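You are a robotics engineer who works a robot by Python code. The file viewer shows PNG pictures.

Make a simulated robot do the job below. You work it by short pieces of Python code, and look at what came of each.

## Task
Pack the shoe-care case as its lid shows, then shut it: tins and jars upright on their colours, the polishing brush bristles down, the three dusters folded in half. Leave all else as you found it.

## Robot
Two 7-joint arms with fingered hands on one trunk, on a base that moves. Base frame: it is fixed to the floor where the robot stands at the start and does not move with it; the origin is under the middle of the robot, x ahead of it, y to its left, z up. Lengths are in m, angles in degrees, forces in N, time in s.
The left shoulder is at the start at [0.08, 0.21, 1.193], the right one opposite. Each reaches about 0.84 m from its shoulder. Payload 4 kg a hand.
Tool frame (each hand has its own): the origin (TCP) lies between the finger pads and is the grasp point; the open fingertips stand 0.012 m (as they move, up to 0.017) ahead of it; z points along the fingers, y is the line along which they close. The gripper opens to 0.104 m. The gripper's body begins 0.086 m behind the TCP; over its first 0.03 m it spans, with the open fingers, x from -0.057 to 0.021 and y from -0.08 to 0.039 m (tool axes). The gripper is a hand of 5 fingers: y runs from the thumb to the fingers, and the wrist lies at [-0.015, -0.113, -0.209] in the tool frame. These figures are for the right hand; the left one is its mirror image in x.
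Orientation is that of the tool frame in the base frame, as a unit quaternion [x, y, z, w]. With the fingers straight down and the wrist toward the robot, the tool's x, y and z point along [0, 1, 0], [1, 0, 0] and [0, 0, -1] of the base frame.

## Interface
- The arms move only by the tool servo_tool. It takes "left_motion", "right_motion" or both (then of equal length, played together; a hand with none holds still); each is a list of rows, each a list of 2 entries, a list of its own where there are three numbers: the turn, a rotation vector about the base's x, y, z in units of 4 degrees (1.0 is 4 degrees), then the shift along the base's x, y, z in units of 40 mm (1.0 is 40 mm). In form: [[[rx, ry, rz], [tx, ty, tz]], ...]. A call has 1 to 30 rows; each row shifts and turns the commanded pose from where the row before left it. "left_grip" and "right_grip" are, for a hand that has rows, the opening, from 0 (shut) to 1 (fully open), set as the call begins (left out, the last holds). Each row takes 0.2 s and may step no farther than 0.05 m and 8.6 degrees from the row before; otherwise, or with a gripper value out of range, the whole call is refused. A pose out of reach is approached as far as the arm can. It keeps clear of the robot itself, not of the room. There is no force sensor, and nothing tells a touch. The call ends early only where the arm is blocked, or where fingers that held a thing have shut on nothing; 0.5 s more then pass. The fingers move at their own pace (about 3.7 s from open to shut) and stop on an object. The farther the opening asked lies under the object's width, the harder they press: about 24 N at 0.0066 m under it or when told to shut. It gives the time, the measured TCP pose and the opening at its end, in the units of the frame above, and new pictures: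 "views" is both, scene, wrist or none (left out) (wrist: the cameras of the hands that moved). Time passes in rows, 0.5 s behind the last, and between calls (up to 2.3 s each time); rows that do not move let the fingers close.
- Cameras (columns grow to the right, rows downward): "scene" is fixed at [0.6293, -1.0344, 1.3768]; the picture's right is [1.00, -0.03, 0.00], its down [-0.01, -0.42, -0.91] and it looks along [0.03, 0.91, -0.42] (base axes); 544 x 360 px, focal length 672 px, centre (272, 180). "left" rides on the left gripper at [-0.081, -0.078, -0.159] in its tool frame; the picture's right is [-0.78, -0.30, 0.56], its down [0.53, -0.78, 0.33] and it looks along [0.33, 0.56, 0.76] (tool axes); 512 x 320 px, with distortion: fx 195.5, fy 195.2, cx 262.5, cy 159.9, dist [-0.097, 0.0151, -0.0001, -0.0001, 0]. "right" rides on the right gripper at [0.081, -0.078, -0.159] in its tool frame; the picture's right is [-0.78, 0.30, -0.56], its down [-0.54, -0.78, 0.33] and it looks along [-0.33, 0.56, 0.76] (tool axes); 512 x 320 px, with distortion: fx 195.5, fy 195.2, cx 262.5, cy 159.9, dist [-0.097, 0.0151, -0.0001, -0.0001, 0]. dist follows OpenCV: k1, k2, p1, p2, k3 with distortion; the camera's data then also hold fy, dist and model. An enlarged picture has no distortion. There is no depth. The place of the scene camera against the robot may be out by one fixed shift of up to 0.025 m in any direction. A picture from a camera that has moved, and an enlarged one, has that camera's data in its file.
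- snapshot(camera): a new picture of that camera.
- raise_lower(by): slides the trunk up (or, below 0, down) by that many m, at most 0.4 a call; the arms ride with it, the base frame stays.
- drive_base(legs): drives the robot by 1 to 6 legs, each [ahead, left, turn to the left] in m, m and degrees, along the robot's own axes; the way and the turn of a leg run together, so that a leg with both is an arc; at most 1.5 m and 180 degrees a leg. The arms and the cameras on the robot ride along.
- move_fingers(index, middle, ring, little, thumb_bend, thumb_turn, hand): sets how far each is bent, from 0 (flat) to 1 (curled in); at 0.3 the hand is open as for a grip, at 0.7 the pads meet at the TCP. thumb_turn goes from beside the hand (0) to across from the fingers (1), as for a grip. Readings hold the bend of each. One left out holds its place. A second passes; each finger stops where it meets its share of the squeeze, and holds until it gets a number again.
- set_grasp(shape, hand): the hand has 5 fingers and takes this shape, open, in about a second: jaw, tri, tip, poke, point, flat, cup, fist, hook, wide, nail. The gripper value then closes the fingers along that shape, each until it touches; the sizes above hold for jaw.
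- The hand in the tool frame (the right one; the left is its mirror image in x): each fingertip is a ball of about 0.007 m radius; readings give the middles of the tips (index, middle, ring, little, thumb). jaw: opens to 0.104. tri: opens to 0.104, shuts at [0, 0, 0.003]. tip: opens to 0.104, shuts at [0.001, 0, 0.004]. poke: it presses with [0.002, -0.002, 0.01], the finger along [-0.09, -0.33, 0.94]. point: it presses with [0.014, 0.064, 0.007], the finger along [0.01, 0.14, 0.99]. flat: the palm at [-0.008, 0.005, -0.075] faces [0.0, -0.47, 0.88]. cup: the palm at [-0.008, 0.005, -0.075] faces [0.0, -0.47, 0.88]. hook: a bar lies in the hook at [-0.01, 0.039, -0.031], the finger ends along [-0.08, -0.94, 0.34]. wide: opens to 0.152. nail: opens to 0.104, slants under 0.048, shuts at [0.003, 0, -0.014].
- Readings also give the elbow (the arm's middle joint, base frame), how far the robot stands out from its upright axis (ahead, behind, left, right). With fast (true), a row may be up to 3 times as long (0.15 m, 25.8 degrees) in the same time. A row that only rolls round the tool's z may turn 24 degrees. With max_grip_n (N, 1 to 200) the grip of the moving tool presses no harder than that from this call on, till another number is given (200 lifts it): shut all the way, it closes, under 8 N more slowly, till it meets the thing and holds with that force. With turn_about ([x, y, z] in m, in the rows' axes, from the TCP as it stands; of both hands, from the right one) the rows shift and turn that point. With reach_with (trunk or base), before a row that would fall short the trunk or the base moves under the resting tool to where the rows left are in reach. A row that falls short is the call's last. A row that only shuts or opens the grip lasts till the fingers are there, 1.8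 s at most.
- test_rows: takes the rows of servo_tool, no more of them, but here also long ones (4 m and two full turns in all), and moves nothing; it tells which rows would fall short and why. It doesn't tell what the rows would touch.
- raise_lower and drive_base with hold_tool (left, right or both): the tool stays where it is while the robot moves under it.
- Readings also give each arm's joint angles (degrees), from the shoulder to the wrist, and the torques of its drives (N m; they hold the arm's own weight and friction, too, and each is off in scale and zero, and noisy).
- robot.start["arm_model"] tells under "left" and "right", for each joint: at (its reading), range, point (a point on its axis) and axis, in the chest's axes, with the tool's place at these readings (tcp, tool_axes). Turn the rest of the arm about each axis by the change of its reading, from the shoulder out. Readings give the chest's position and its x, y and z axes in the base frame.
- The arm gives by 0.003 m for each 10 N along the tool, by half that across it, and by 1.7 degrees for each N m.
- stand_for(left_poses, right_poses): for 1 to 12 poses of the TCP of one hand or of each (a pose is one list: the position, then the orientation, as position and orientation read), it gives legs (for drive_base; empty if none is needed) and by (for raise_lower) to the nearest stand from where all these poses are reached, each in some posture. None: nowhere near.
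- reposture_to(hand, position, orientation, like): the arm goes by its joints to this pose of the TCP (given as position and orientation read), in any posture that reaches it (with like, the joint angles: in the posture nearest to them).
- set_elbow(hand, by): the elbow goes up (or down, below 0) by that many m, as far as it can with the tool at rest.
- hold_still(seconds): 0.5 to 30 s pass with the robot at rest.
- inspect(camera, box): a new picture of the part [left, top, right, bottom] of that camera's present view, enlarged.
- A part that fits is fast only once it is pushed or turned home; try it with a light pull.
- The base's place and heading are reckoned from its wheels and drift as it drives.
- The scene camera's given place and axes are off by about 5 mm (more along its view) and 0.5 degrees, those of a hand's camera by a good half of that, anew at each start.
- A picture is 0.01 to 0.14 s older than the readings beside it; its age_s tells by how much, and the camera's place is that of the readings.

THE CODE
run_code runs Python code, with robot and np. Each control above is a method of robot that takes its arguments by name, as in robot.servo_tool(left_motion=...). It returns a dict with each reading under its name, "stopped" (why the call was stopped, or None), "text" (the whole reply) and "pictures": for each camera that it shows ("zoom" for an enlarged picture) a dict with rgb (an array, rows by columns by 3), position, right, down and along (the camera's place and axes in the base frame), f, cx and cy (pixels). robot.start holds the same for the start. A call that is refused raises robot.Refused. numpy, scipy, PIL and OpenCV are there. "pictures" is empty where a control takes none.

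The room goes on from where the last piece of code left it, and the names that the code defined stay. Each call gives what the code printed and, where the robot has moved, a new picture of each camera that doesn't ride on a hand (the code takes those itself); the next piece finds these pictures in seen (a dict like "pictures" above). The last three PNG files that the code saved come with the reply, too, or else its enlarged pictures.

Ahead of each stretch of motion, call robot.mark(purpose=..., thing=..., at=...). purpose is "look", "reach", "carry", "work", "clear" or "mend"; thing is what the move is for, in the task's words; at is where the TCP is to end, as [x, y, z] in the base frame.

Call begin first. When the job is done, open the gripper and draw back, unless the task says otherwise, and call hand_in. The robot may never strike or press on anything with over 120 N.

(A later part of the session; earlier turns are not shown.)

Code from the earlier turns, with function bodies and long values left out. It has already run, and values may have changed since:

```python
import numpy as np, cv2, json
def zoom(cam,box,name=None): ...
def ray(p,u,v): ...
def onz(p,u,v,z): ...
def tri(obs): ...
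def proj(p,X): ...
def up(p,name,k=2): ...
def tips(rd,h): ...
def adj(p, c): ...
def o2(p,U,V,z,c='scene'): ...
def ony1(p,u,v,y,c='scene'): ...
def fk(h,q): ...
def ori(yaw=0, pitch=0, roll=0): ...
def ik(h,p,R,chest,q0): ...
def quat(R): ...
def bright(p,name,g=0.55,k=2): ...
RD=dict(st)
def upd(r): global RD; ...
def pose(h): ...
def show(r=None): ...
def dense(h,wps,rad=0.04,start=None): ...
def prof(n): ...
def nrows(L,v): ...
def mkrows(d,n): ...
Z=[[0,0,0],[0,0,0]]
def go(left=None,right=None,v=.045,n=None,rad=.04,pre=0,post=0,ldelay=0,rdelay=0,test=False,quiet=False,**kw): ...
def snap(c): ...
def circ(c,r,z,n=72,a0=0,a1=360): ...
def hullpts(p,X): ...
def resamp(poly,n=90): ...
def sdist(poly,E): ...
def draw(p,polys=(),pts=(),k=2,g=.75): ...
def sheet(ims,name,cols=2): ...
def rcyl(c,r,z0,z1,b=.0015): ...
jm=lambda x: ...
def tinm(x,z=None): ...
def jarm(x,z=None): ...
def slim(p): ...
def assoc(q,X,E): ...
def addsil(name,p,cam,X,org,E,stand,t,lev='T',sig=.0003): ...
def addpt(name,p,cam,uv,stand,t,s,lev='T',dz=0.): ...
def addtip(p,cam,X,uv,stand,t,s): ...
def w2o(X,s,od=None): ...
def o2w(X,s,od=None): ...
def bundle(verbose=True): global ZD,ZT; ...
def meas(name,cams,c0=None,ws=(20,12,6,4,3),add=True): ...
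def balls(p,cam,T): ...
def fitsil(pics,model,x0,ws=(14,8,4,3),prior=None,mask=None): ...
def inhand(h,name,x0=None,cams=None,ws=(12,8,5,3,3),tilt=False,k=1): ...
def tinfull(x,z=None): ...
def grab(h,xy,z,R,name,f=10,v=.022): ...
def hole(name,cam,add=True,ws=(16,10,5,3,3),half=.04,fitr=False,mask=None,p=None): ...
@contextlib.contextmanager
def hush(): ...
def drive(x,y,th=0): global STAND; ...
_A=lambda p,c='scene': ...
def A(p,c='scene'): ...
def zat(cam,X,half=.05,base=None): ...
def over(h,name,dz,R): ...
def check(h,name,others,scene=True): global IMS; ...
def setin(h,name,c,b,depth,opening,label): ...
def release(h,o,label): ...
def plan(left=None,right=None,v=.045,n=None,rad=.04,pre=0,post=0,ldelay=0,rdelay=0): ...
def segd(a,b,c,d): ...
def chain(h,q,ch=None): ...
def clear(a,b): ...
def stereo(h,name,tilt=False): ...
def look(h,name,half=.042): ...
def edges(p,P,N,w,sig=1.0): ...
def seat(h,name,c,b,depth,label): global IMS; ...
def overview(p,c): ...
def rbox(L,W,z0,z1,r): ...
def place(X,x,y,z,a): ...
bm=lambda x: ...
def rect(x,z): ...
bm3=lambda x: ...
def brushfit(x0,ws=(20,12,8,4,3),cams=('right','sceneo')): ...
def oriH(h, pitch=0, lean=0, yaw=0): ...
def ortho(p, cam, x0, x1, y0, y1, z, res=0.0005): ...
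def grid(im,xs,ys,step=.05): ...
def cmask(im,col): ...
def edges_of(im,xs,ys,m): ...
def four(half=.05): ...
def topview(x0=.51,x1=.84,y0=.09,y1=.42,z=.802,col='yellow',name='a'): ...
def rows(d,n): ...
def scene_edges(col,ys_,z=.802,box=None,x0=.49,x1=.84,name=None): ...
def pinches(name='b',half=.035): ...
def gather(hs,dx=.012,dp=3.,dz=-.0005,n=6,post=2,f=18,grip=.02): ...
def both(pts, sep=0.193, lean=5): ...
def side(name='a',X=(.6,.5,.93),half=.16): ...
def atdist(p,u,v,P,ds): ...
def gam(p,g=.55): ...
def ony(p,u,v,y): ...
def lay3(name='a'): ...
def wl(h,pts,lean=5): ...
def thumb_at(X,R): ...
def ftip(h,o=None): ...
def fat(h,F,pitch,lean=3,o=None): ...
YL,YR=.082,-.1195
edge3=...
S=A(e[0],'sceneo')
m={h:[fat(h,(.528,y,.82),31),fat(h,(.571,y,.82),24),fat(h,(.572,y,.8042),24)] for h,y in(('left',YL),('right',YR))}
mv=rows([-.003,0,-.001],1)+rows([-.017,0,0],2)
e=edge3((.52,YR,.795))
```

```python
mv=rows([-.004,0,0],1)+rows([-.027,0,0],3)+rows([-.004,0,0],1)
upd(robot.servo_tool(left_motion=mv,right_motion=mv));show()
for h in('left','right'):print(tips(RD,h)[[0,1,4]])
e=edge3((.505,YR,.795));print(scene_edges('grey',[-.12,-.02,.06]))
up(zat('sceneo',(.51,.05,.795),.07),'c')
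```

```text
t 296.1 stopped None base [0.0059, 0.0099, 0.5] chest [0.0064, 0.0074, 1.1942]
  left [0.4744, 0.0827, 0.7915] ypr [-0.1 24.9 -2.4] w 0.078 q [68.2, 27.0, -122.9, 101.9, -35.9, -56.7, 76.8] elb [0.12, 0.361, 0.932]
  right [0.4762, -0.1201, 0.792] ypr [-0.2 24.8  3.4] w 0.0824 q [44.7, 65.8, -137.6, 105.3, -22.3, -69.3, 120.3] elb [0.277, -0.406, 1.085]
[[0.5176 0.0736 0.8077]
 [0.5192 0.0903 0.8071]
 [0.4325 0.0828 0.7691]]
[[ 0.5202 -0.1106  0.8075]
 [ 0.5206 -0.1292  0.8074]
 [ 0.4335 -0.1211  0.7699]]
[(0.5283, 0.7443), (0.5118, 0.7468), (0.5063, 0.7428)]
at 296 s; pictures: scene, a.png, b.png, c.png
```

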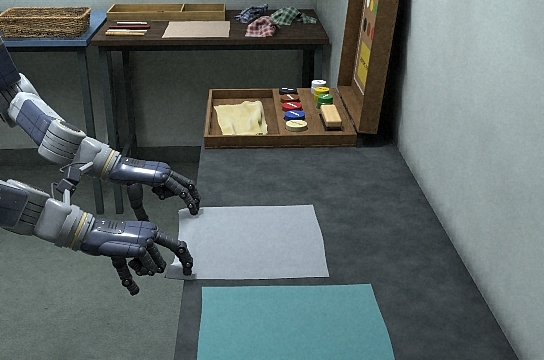

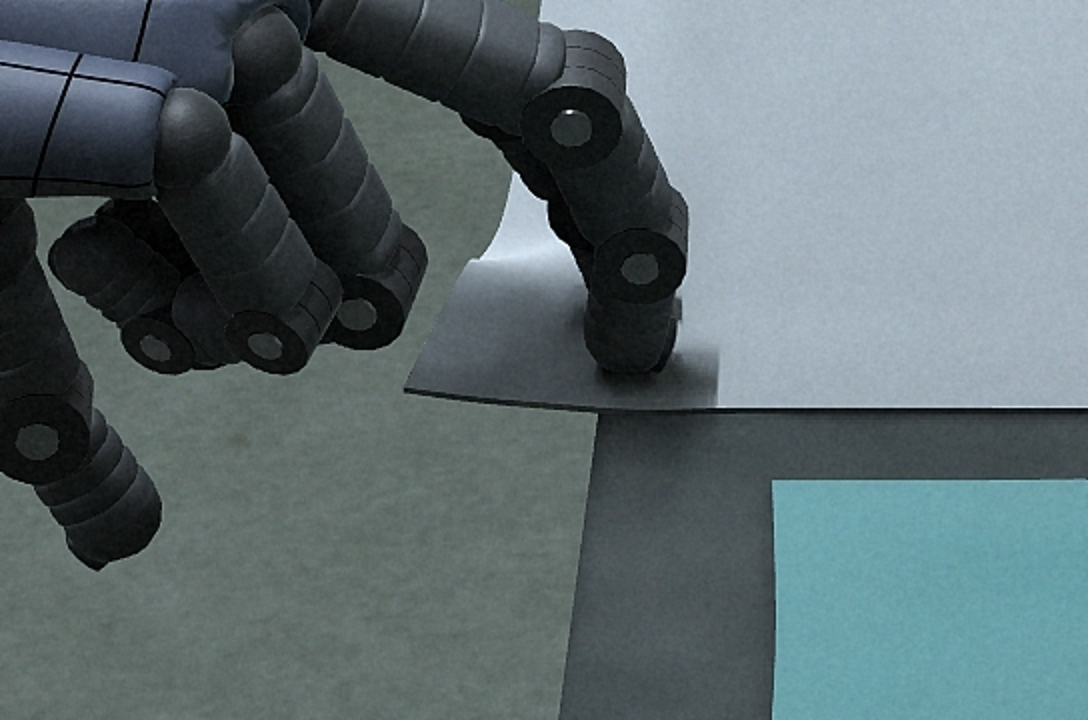

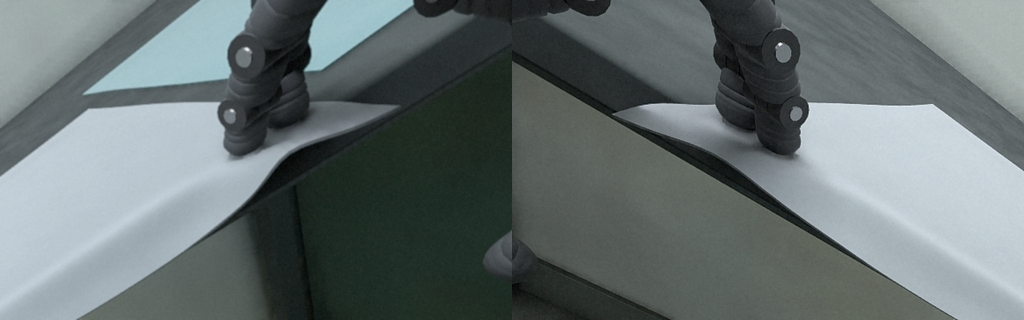

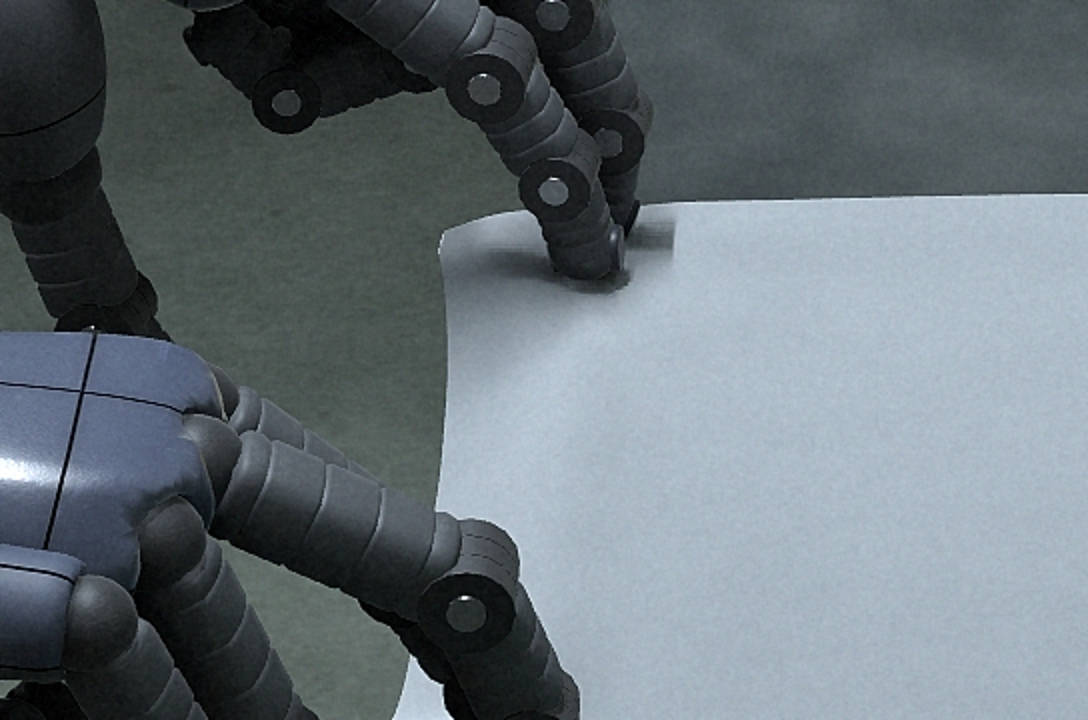

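```python
robot.mark(purpose='reach',thing='grey duster, pinch its two near corners',at=[.503,YL,.81])
m={h:[((.477,y,.80),oriH(h,32,3)),((.49,y,.80),oriH(h,55,3)),((.503,y,.803),oriH(h,75,3))] for h,y in(('left',YL+.001),('right',YR-.001))}
t=go(**m,n=8,rad=.01,test=True)
if 'every row' in t['text']:
    go(**m,n=8,rad=.01,left_grip=.46,right_grip=.46)
    for h in('left','right'):print(tips(RD,h)[[0,1,4]])
    e=edge3((.505,YR,.795));up(zat('sceneo',(.51,.06,.795),.06),'c')
```

```text
8 rows: every row is in reach
left fingertips at the last pose, as now bent (base frame): [[0.517, 0.073, 0.842], [0.518, 0.09, 0.843], [0.448, 0.11, 0.807], [0.441, 0.123, 0.808], [0.491, 0.082, 0.753]]
right fingertips at the last pose, as now bent (base frame): [[0.517, -0.111, 0.842], [0.517, -0.129, 0.843], [0.446, -0.148, 0.807], [0.44, -0.16, 0.808], [0.49, -0.121, 0.752]]
Traceback (most recent call last):
  File "code134", line 5, in <module>
    go(**m,n=8,rad=.01,left_grip=.46,right_grip=.46)
    ~~^^^^^^^^^^^^^^^^^^^^^^^^^^^^^^^^^^^^^^^^^^^^^^
  File "code11", line 58, in go
    r=upd(robot.servo_tool(**m,**kw))
          ~~~~~~~~~~~~~~~~^^^^^^^^^^
Refused: row 3 steps farther than a row can; nothing moved
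at 296 s; pictures: scene
```

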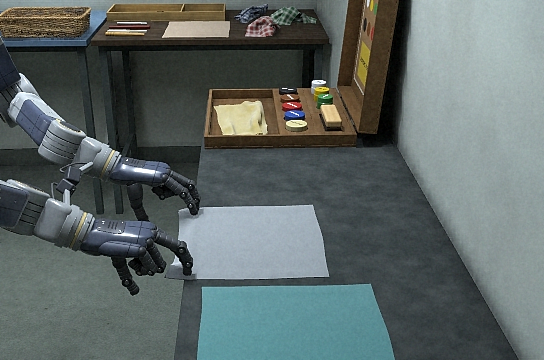

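```python
m={h:[((.477,y,.803),oriH(h,32,3)),((.49,y,.803),oriH(h,55,3)),((.503,y,.805),oriH(h,75,3))] for h,y in(('left',YL+.001),('right',YR-.001))}
go(**m,n=10,rad=.01,left_grip=.46,right_grip=.46)
for h in('left','right'):print(tips(RD,h)[[0,1,4]])
e=edge3((.505,YR,.795));up(zat('sceneo',(.51,.06,.795),.06),'c')
```

```text
t 298.6 stopped None base [0.0059, 0.0099, 0.5] chest [0.0067, 0.0075, 1.1939]
  left [0.5011, 0.0822, 0.8012] ypr [-0.2 74.  -3.1] w 0.0472 q [55.1, 19.8, -122.3, 62.0, -109.4, -76.4, 140.2] elb [0.132, 0.32, 0.915]
  right [0.4998, -0.1194, 0.8005] ypr [ 0.1 74.1  3. ] w 0.0464 q [45.4, 37.4, -140.0, 65.3, -82.5, -93.4, 142.9] elb [0.215, -0.348, 0.965]
[[0.513  0.0729 0.8298]
 [0.5143 0.091  0.8301]
 [0.4955 0.0821 0.7692]]
[[ 0.5107 -0.11    0.8293]
 [ 0.5125 -0.128   0.8294]
 [ 0.4938 -0.1207  0.7702]]
at 299 s; pictures: scene, a.png, b.png, c.png
```

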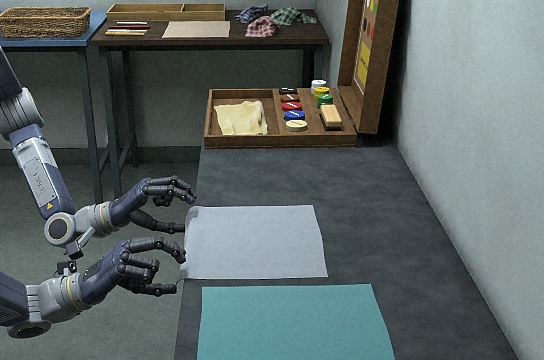

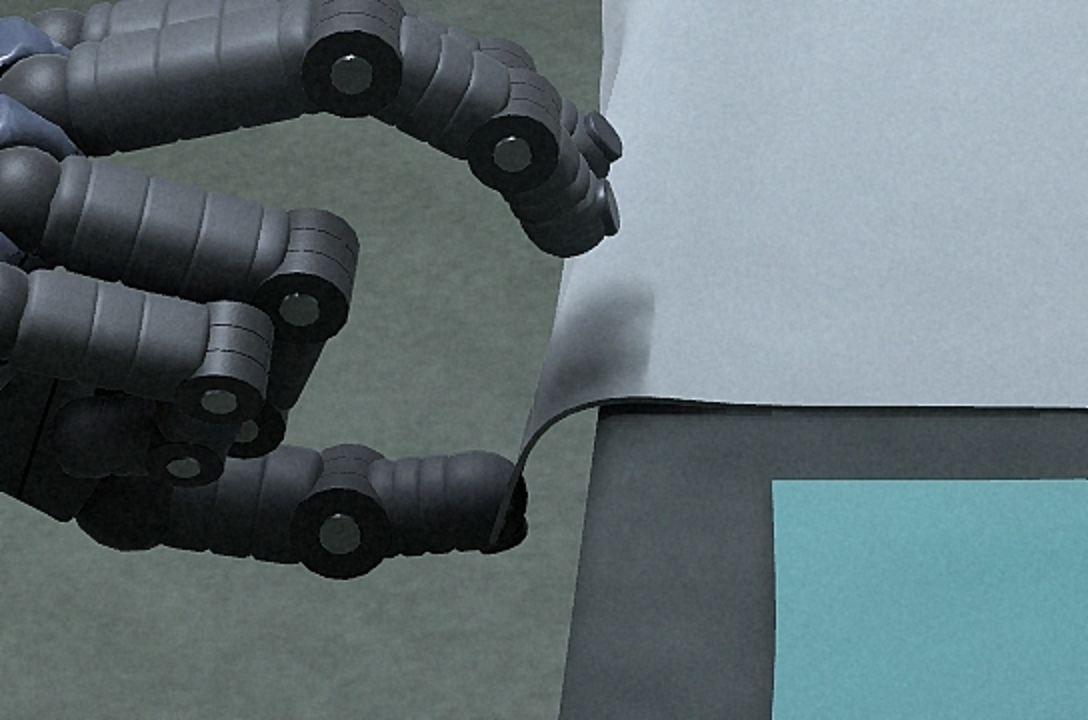

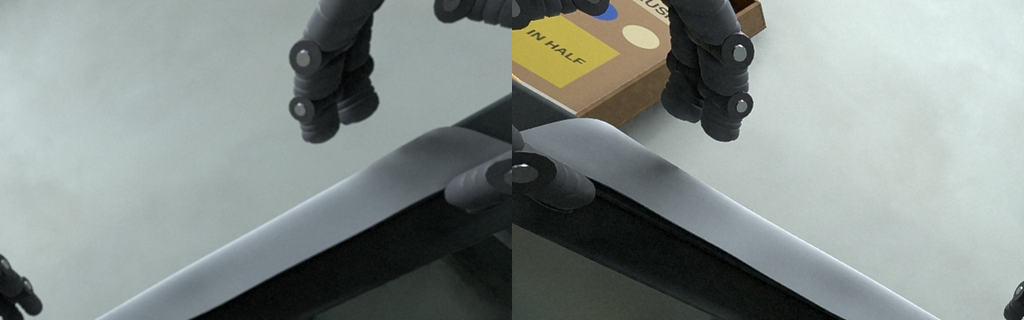

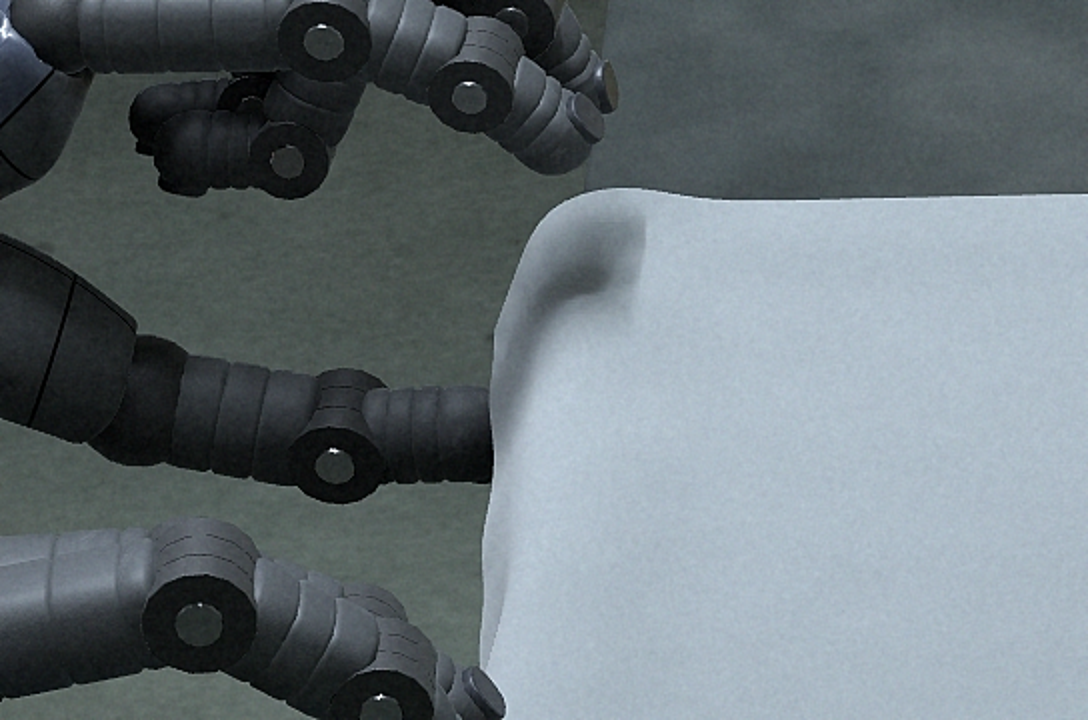

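```python
S=A(e[0],'sceneo');print('corner R',ony(S,493/2,545/2,-.145),'thumb tip front',ony(S,528/2,505/2,-.1207),'table',onz(S,598/2,412/2,.8006), 'top of bend',ony(S,620/2,398/2,-.145))
b=zat('left',(.497,YR,.785),.03);c=zat('right',(.497,YL,.785),.03)
up(gam(b,.5),'a');up(gam(c,.5),'b')
for p,cm,y in((b,'left',YR),(c,'right',YL)):
    print(cm,(proj(A(p,cm),[[.497,y,z] for z in(.775,.78,.785,.8)]+[[.5135,y,.8],[.5135,y,.78]])*2).round())
```

```text
corner R [ 0.4988 -0.145   0.7768] thumb tip front [ 0.5016 -0.1207  0.768 ] table [ 0.5168 -0.1432  0.8006] top of bend [ 0.5206 -0.145   0.8043]
left [[814. 390.]
 [773. 356.]
 [733. 323.]
 [620. 229.]
 [527. 306.]
 [659. 423.]]
right [[240. 389.]
 [281. 355.]
 [320. 323.]
 [433. 230.]
 [524. 311.]
 [392. 426.]]
at 299 s; pictures: a.png, b.png
```

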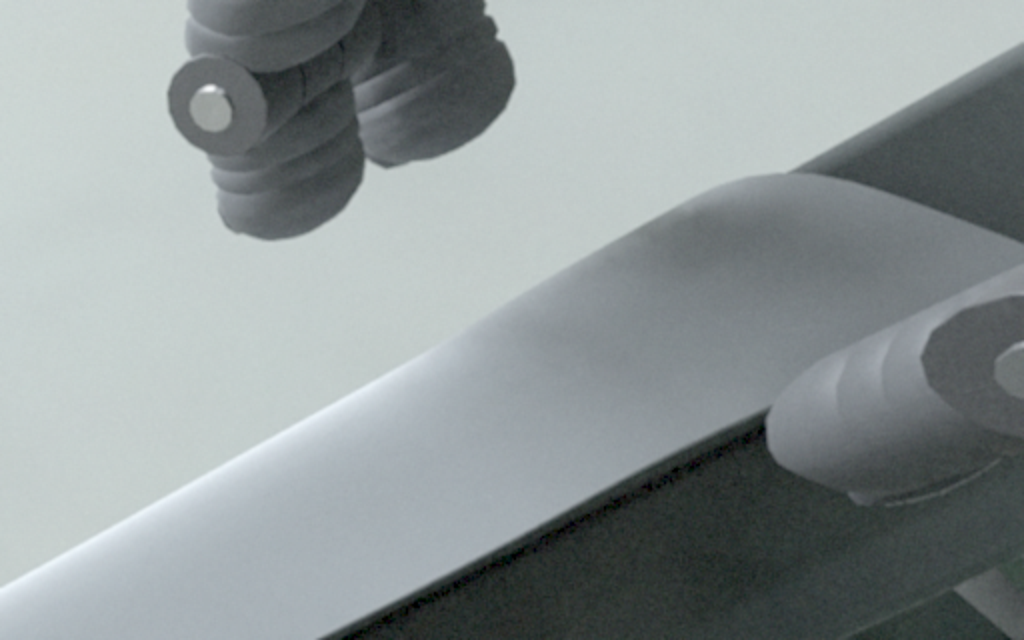

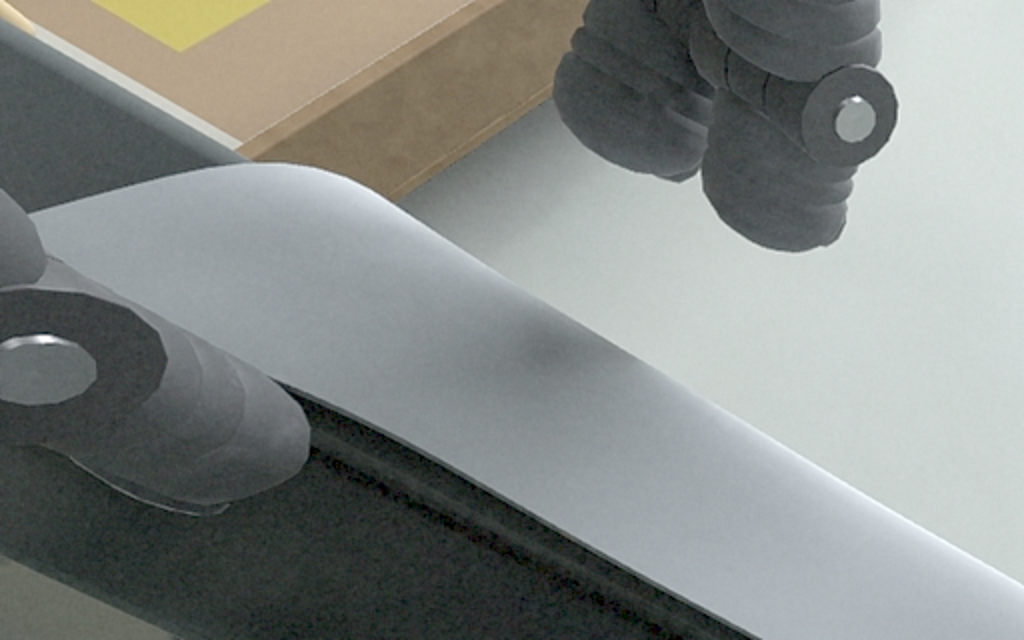

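```python
def tat(h,X,R):return (np.array(X)-R@np.array(RD[h+'_fingertips'])[4],R)
m={h:[tat(h,(x,y,z),oriH(h,74,3)) for x,z in((.497,.766),(.507,.766),(.506,.772),(.498,.783),(.494,.796),(.505,.797))] for h,y in(('left',YL+.001),('right',YR-.001))}
go(**m,n=9,rad=.003)
for h in('left','right'):print(tips(RD,h)[[0,1,4]])
e=edge3((.505,YR,.80));up(zat('sceneo',(.51,.06,.80),.06),'c')
```

```text
t 300.7 stopped None base [0.0059, 0.0099, 0.5] chest [0.0066, 0.0075, 1.194]
  left [0.5104, 0.083, 0.8285] ypr [ 0.1 74.  -3.2] w 0.0472 q [58.2, 21.8, -123.3, 68.8, -108.0, -72.8, 136.2] elb [0.1319, 0.331, 0.92]
  right [0.5119, -0.1199, 0.8277] ypr [-0.3 74.   3. ] w 0.0464 q [47.2, 40.6, -138.4, 71.6, -82.2, -90.8, 139.2] elb [0.218, -0.361, 0.976]
[[0.5223 0.0738 0.8571]
 [0.5236 0.0919 0.8574]
 [0.5049 0.0829 0.7965]]
[[ 0.5229 -0.1106  0.8565]
 [ 0.5246 -0.1286  0.8566]
 [ 0.5059 -0.1211  0.7974]]
at 301 s; pictures: scene, a.png, b.png, c.png
```

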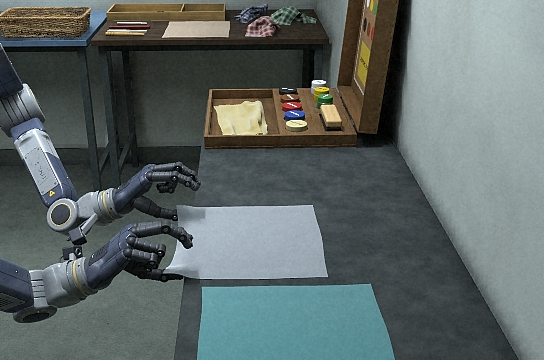

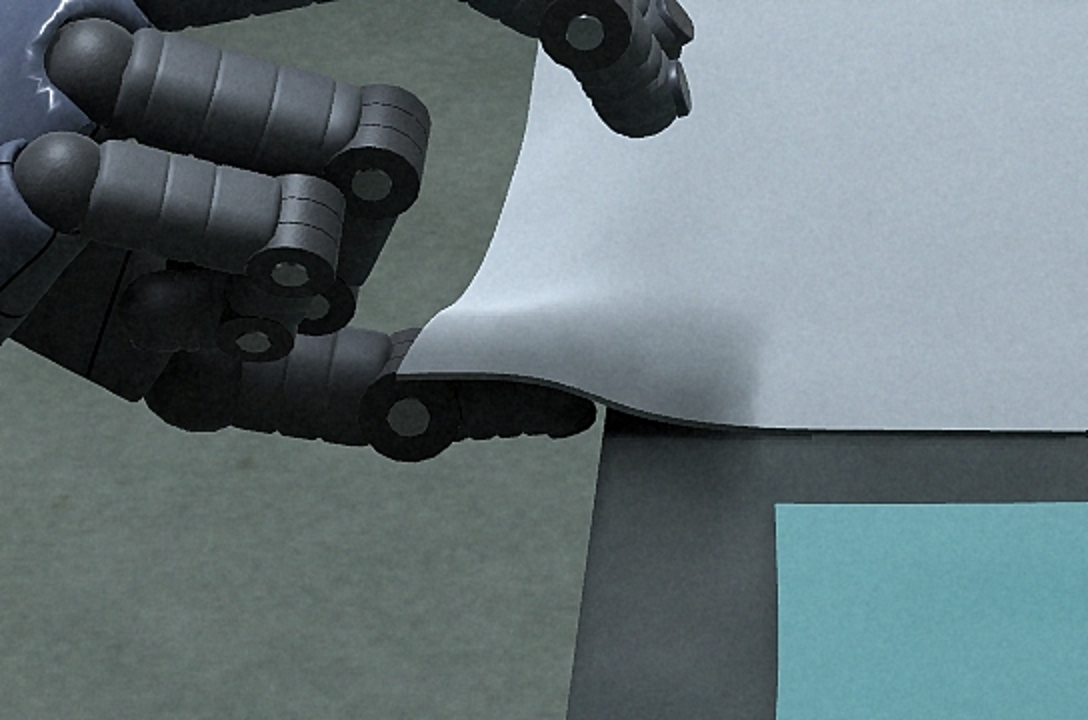

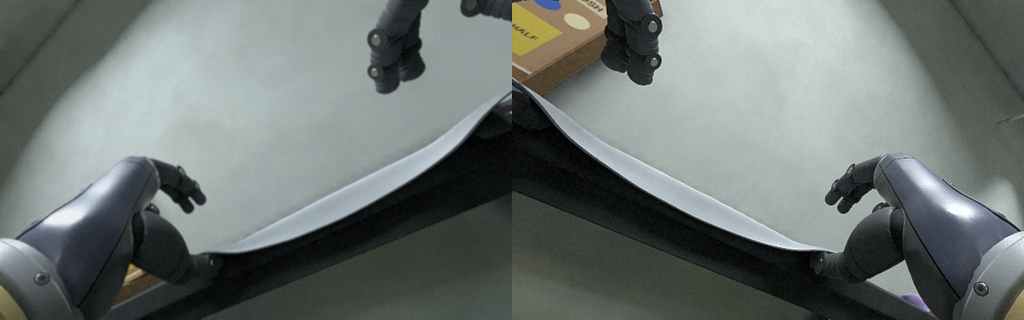

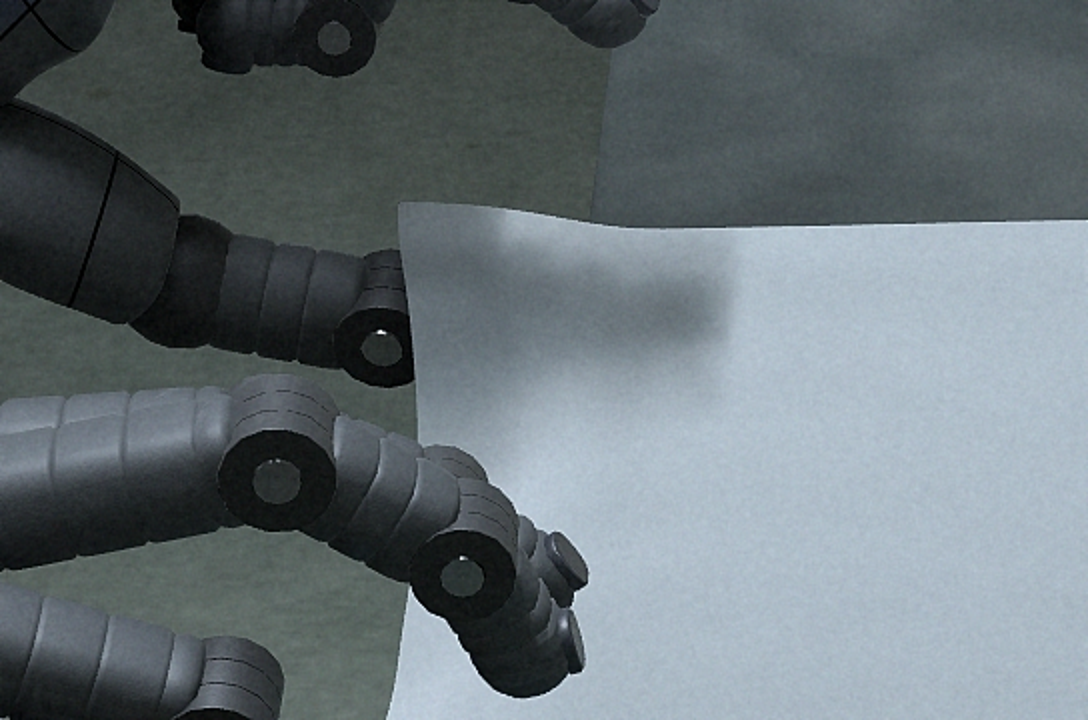

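```python
mv=rows([-.005,0,-.013],7)+[Z]*4
upd(robot.servo_tool(left_motion=mv,right_motion=mv,left_grip=0,right_grip=0,max_grip_n=16));show()
for h in('left','right'):print(tips(RD,h)[[0,1,4]],np.array(RD[h+'_fingertips'])[[0,1,4]].tolist())
e=edge3((.505,YR,.81));up(zat('sceneo',(.51,.06,.81),.06),'c')
```

```text
t 303.4 stopped None base [0.0059, 0.0099, 0.5] chest [0.0063, 0.0075, 1.194]
  left [0.505, 0.0828, 0.8152] ypr [ 0.  73.9 -3.3] w 0.0 q [57.2, 20.9, -123.4, 65.8, -108.6, -74.5, 138.1] elb [0.131, 0.326, 0.918]
  right [0.5065, -0.1199, 0.8141] ypr [-0.3 74.   3. ] w 0.0 q [46.6, 38.7, -138.8, 68.4, -82.8, -91.7, 140.8] elb [0.215, -0.354, 0.969]
[[0.5084 0.073  0.8148]
 [0.5121 0.0908 0.8168]
 [0.506  0.0825 0.8048]] [[-0.0096, 0.0005, 0.0039], [0.0083, 0.0035, 0.0059], [-0.0001, -0.0097, 0.0038]]
[[ 0.51   -0.1075  0.8151]
 [ 0.5114 -0.1267  0.8138]
 [ 0.5083 -0.117   0.8069]] [[0.0122, 0.0019, 0.0037], [-0.007, 0.0011, 0.0045], [0.0027, -0.0064, 0.0038]]
at 303 s; pictures: scene, a.png, b.png, c.png
```

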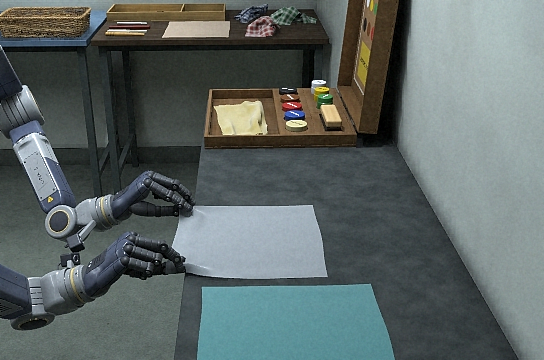

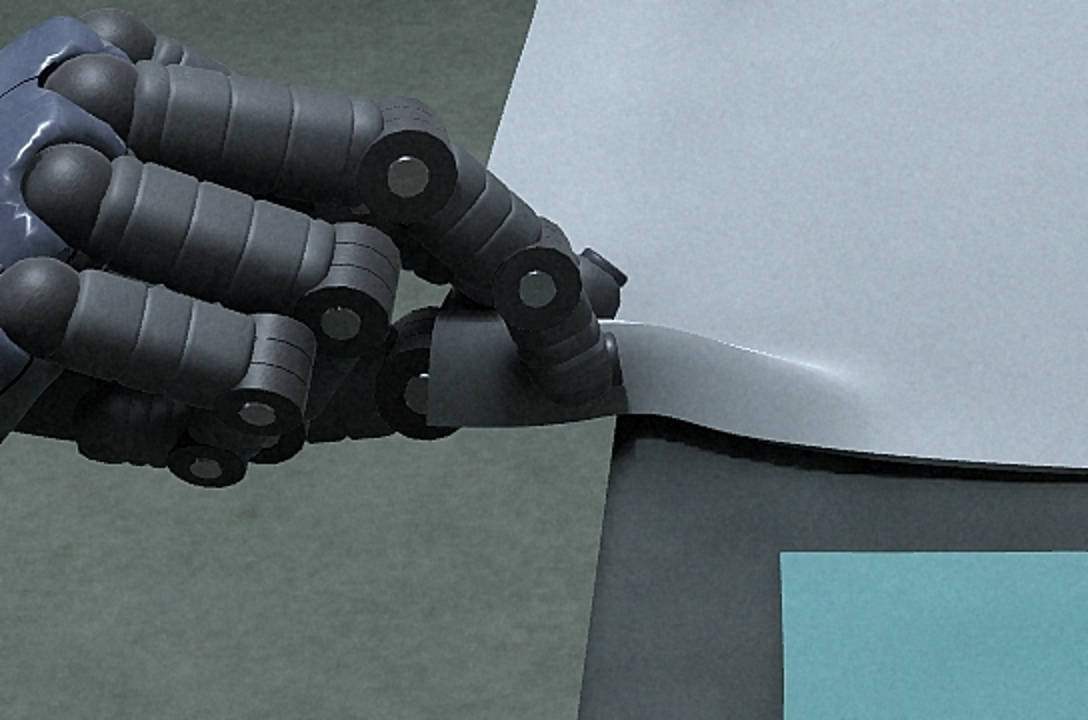

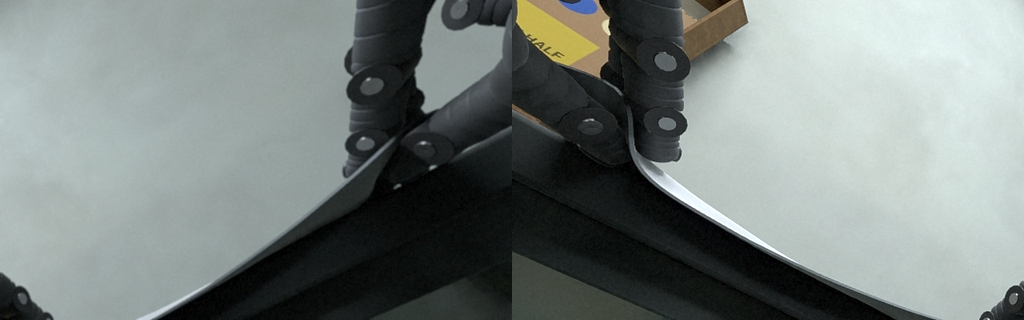

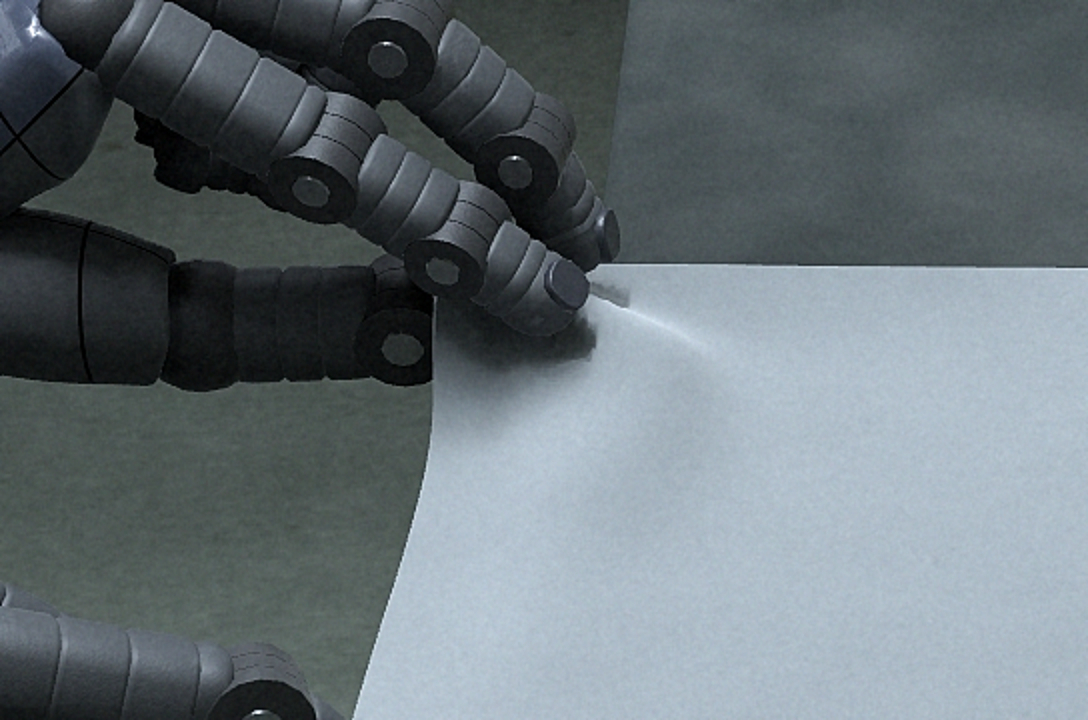

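```python
robot.mark(purpose='carry',thing='grey duster',at=[.465,.08,1.06])
m=both([(.508,-.0185,.86,62),(.50,-.0185,.95,40),(.485,-.0185,1.025,24),(.46,-.0185,1.06,18)],sep=.197,lean=4.5)
t=go(**m,n=14,rad=.03,test=True)
if 'every row' in t['text']:
    go(**m,n=14,rad=.03)
    zs=zat('sceneo',(.48,-.02,.93),.17);up(zs,'a');sheet([draw(snap('left'),k=1),draw(snap('right'),k=1)],'b',2);pinches('c')
```

```text
14 rows: every row is in reach
left fingertips at the last pose, as now bent (base frame): [[0.463, 0.07, 1.058], [0.466, 0.087, 1.055], [0.436, 0.109, 1.113], [0.434, 0.121, 1.118], [0.453, 0.08, 1.054]]
right fingertips at the last pose, as now bent (base frame): [[0.462, -0.104, 1.058], [0.462, -0.123, 1.056], [0.435, -0.146, 1.113], [0.434, -0.158, 1.118], [0.455, -0.113, 1.055]]
t 306.9 stopped None base [0.0059, 0.0098, 0.5] chest [0.0072, 0.0071, 1.1939]
  left [0.4604, 0.0797, 1.0608] ypr [ 0.  17.9 -4.3] w 0.0 q [17.3, 50.0, -52.5, 127.0, 8.9, -110.7, 48.4] elb [0.289, 0.301, 0.992]
  right [0.4605, -0.1164, 1.06] ypr [ 0.4 17.8  4.6] w 0.0 q [50.6, 86.3, -79.5, 131.7, 41.0, -85.2, 79.3] elb [0.262, -0.444, 1.171]
left 0.0 [[-0.0096, 0.0005, 0.0039], [0.0083, 0.0035, 0.0059], [-0.0002, -0.0079, 0.0039]]
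right 0.0 [[0.0122, 0.0019, 0.0037], [-0.0086, 0.0011, 0.0042], [0.0041, -0.004, 0.0041]]
at 309 s; pictures: scene, a.png, b.png, c.png
```

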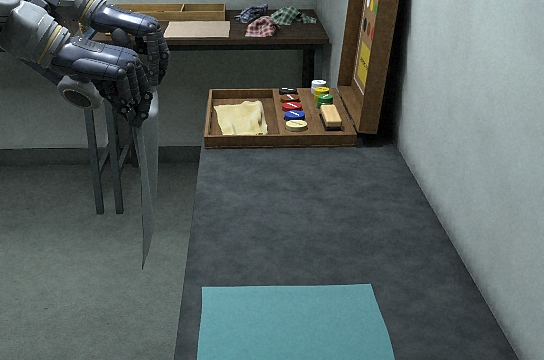

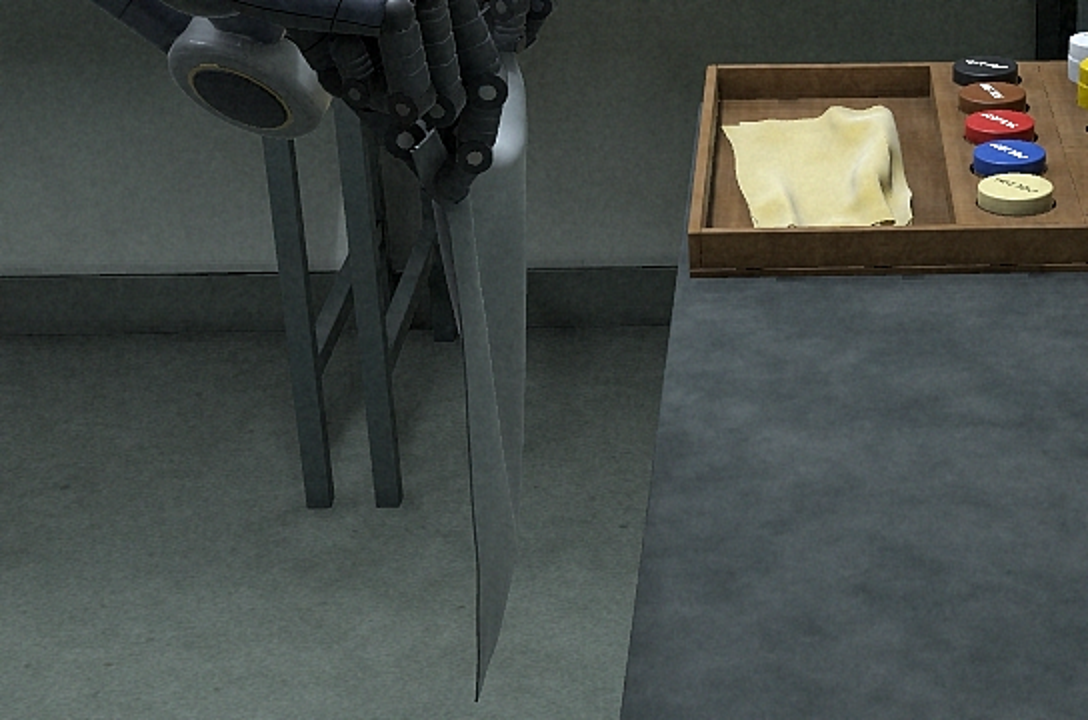

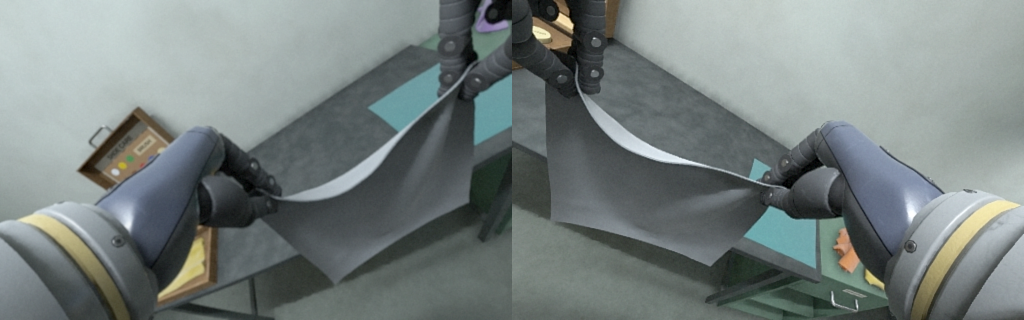

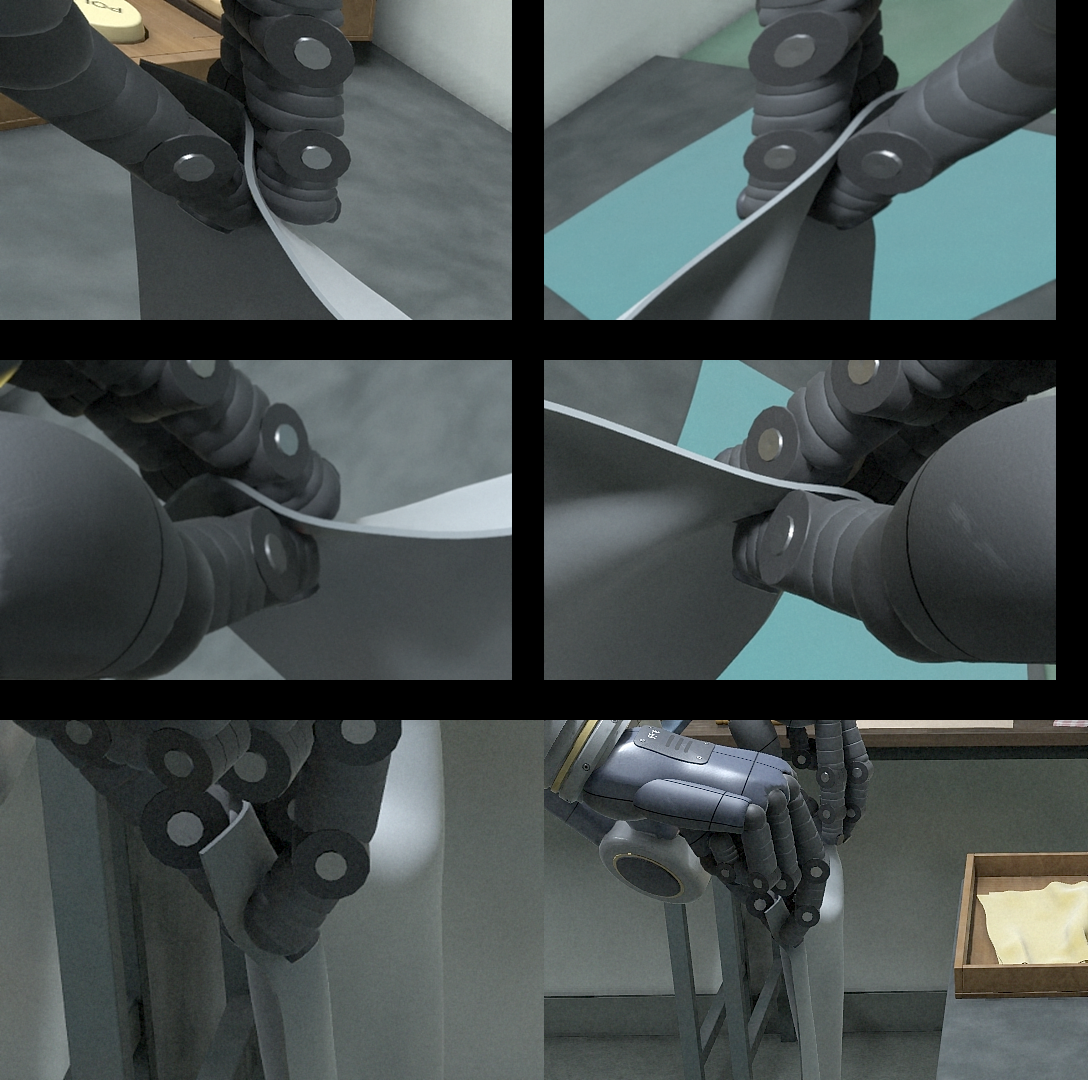

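```python
S=A(zs,'sceneo');print(ony(S,477/2,701/2,-.14))
robot.mark(purpose='carry',thing='grey duster',at=[.485,.664,1.06])
drive(0.03,0.594,0.5)
for h in('left','right'):print(h,np.array(RD[h+'_fingertips'])[[0,1,4]].tolist())
zs=zat('sceneo',(.54,.55,.93),.17);up(zs,'a');sheet([draw(snap('left'),k=1),draw(snap('right'),k=1)],'b',2);topview(.48,.78,.36,.78,.812,None,'c')
```

```text
[ 0.4565 -0.14    0.8202]
t 312.8 stopped None base [0.0255, 0.5928, 0.0] chest [0.0338, 0.5926, 1.1939]
  left [0.4874, 0.662, 1.0605] ypr [-0.5 17.8 -4.1] w 0.0 q [17.3, 50.0, -52.6, 127.0, 8.9, -110.7, 48.3] elb [0.318, 0.886, 0.992]
  right [0.4855, 0.4655, 1.0601] ypr [-0.1 17.8  4.7] w 0.0 q [50.8, 86.3, -79.4, 131.8, 41.0, -85.3, 79.2] elb [0.285, 0.141, 1.171]
left [[-0.0096, 0.0005, 0.0039], [0.0083, 0.0035, 0.0059], [-0.0002, -0.0079, 0.0039]]
right [[0.0122, 0.0019, 0.0037], [-0.0086, 0.0011, 0.0042], [0.0041, -0.004, 0.0041]]
at 314 s; pictures: scene, a.png, b.png, c.png
```

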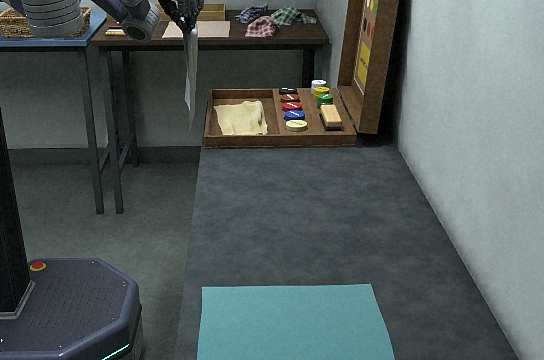

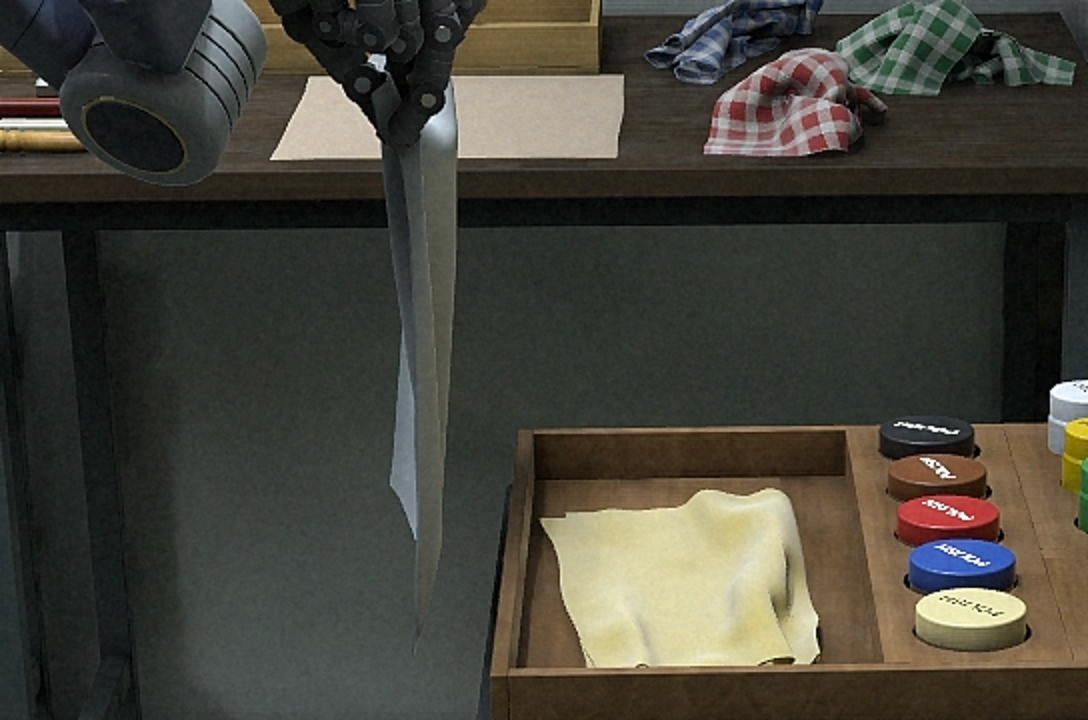

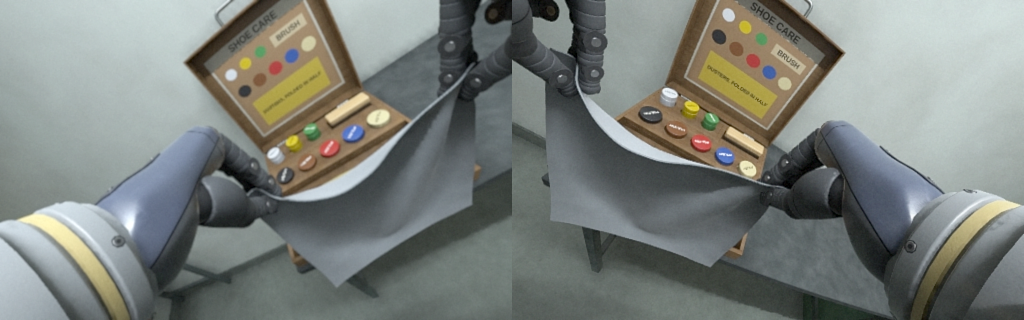

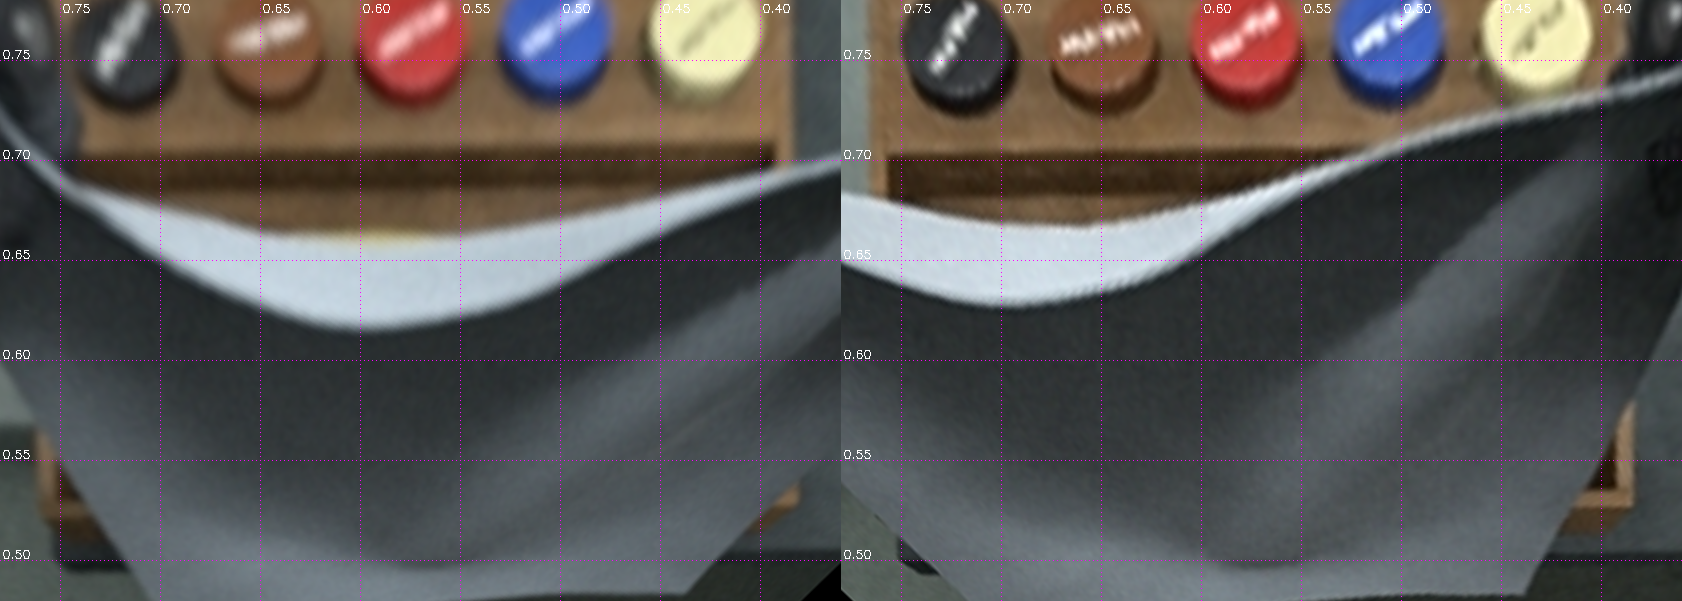

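```python
robot.mark(purpose='work',thing='grey duster, fold in half in the tray',at=[.715,.665,.93])
m=both([(.515,.567,1.035,14),(.58,.567,.99,8),(.66,.567,.947,3),(.712,.567,.93,0)],sep=.199,lean=4.5)
t=go(**m,n=13,rad=.03,test=True)
if 'every row' in t['text']:
    go(**m,n=13,rad=.03,post=1)
    for h in('left','right'):print(h,np.array(RD[h+'_fingertips'])[[0,1,4]].tolist())
    zs,zl,zr=lay3()
```

```text
13 rows: every row is in reach
left fingertips at the last pose, as now bent (base frame): [[0.713, 0.658, 0.927], [0.716, 0.675, 0.923], [0.708, 0.698, 0.994], [0.707, 0.71, 0.998], [0.704, 0.668, 0.926]]
right fingertips at the last pose, as now bent (base frame): [[0.713, 0.481, 0.927], [0.712, 0.46, 0.925], [0.706, 0.439, 0.994], [0.705, 0.427, 0.997], [0.706, 0.472, 0.926]]
t 317.4 stopped None base [0.0256, 0.5931, 0.0] chest [0.0352, 0.5947, 1.1933]
  left [0.7123, 0.6685, 0.9295] ypr [-0.1  0.2 -4.8] w 0.0 q [8.5, 60.4, -44.0, 60.8, 23.9, -73.2, 32.3] elb [0.359, 0.857, 1.032]
  right [0.7113, 0.4696, 0.9301] ypr [-0.   0.2  4.5] w 0.0 q [25.8, 79.4, -85.1, 63.9, 56.2, -58.5, 45.6] elb [0.368, 0.239, 1.137]
left [[-0.0099, 0.0011, 0.003], [0.0083, 0.0035, 0.0059], [-0.0002, -0.0079, 0.0039]]
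right [[0.0122, 0.0019, 0.0037], [-0.0086, 0.0011, 0.0042], [0.0041, -0.004, 0.0041]]
at 318 s; pictures: scene, a.png, b.png
```

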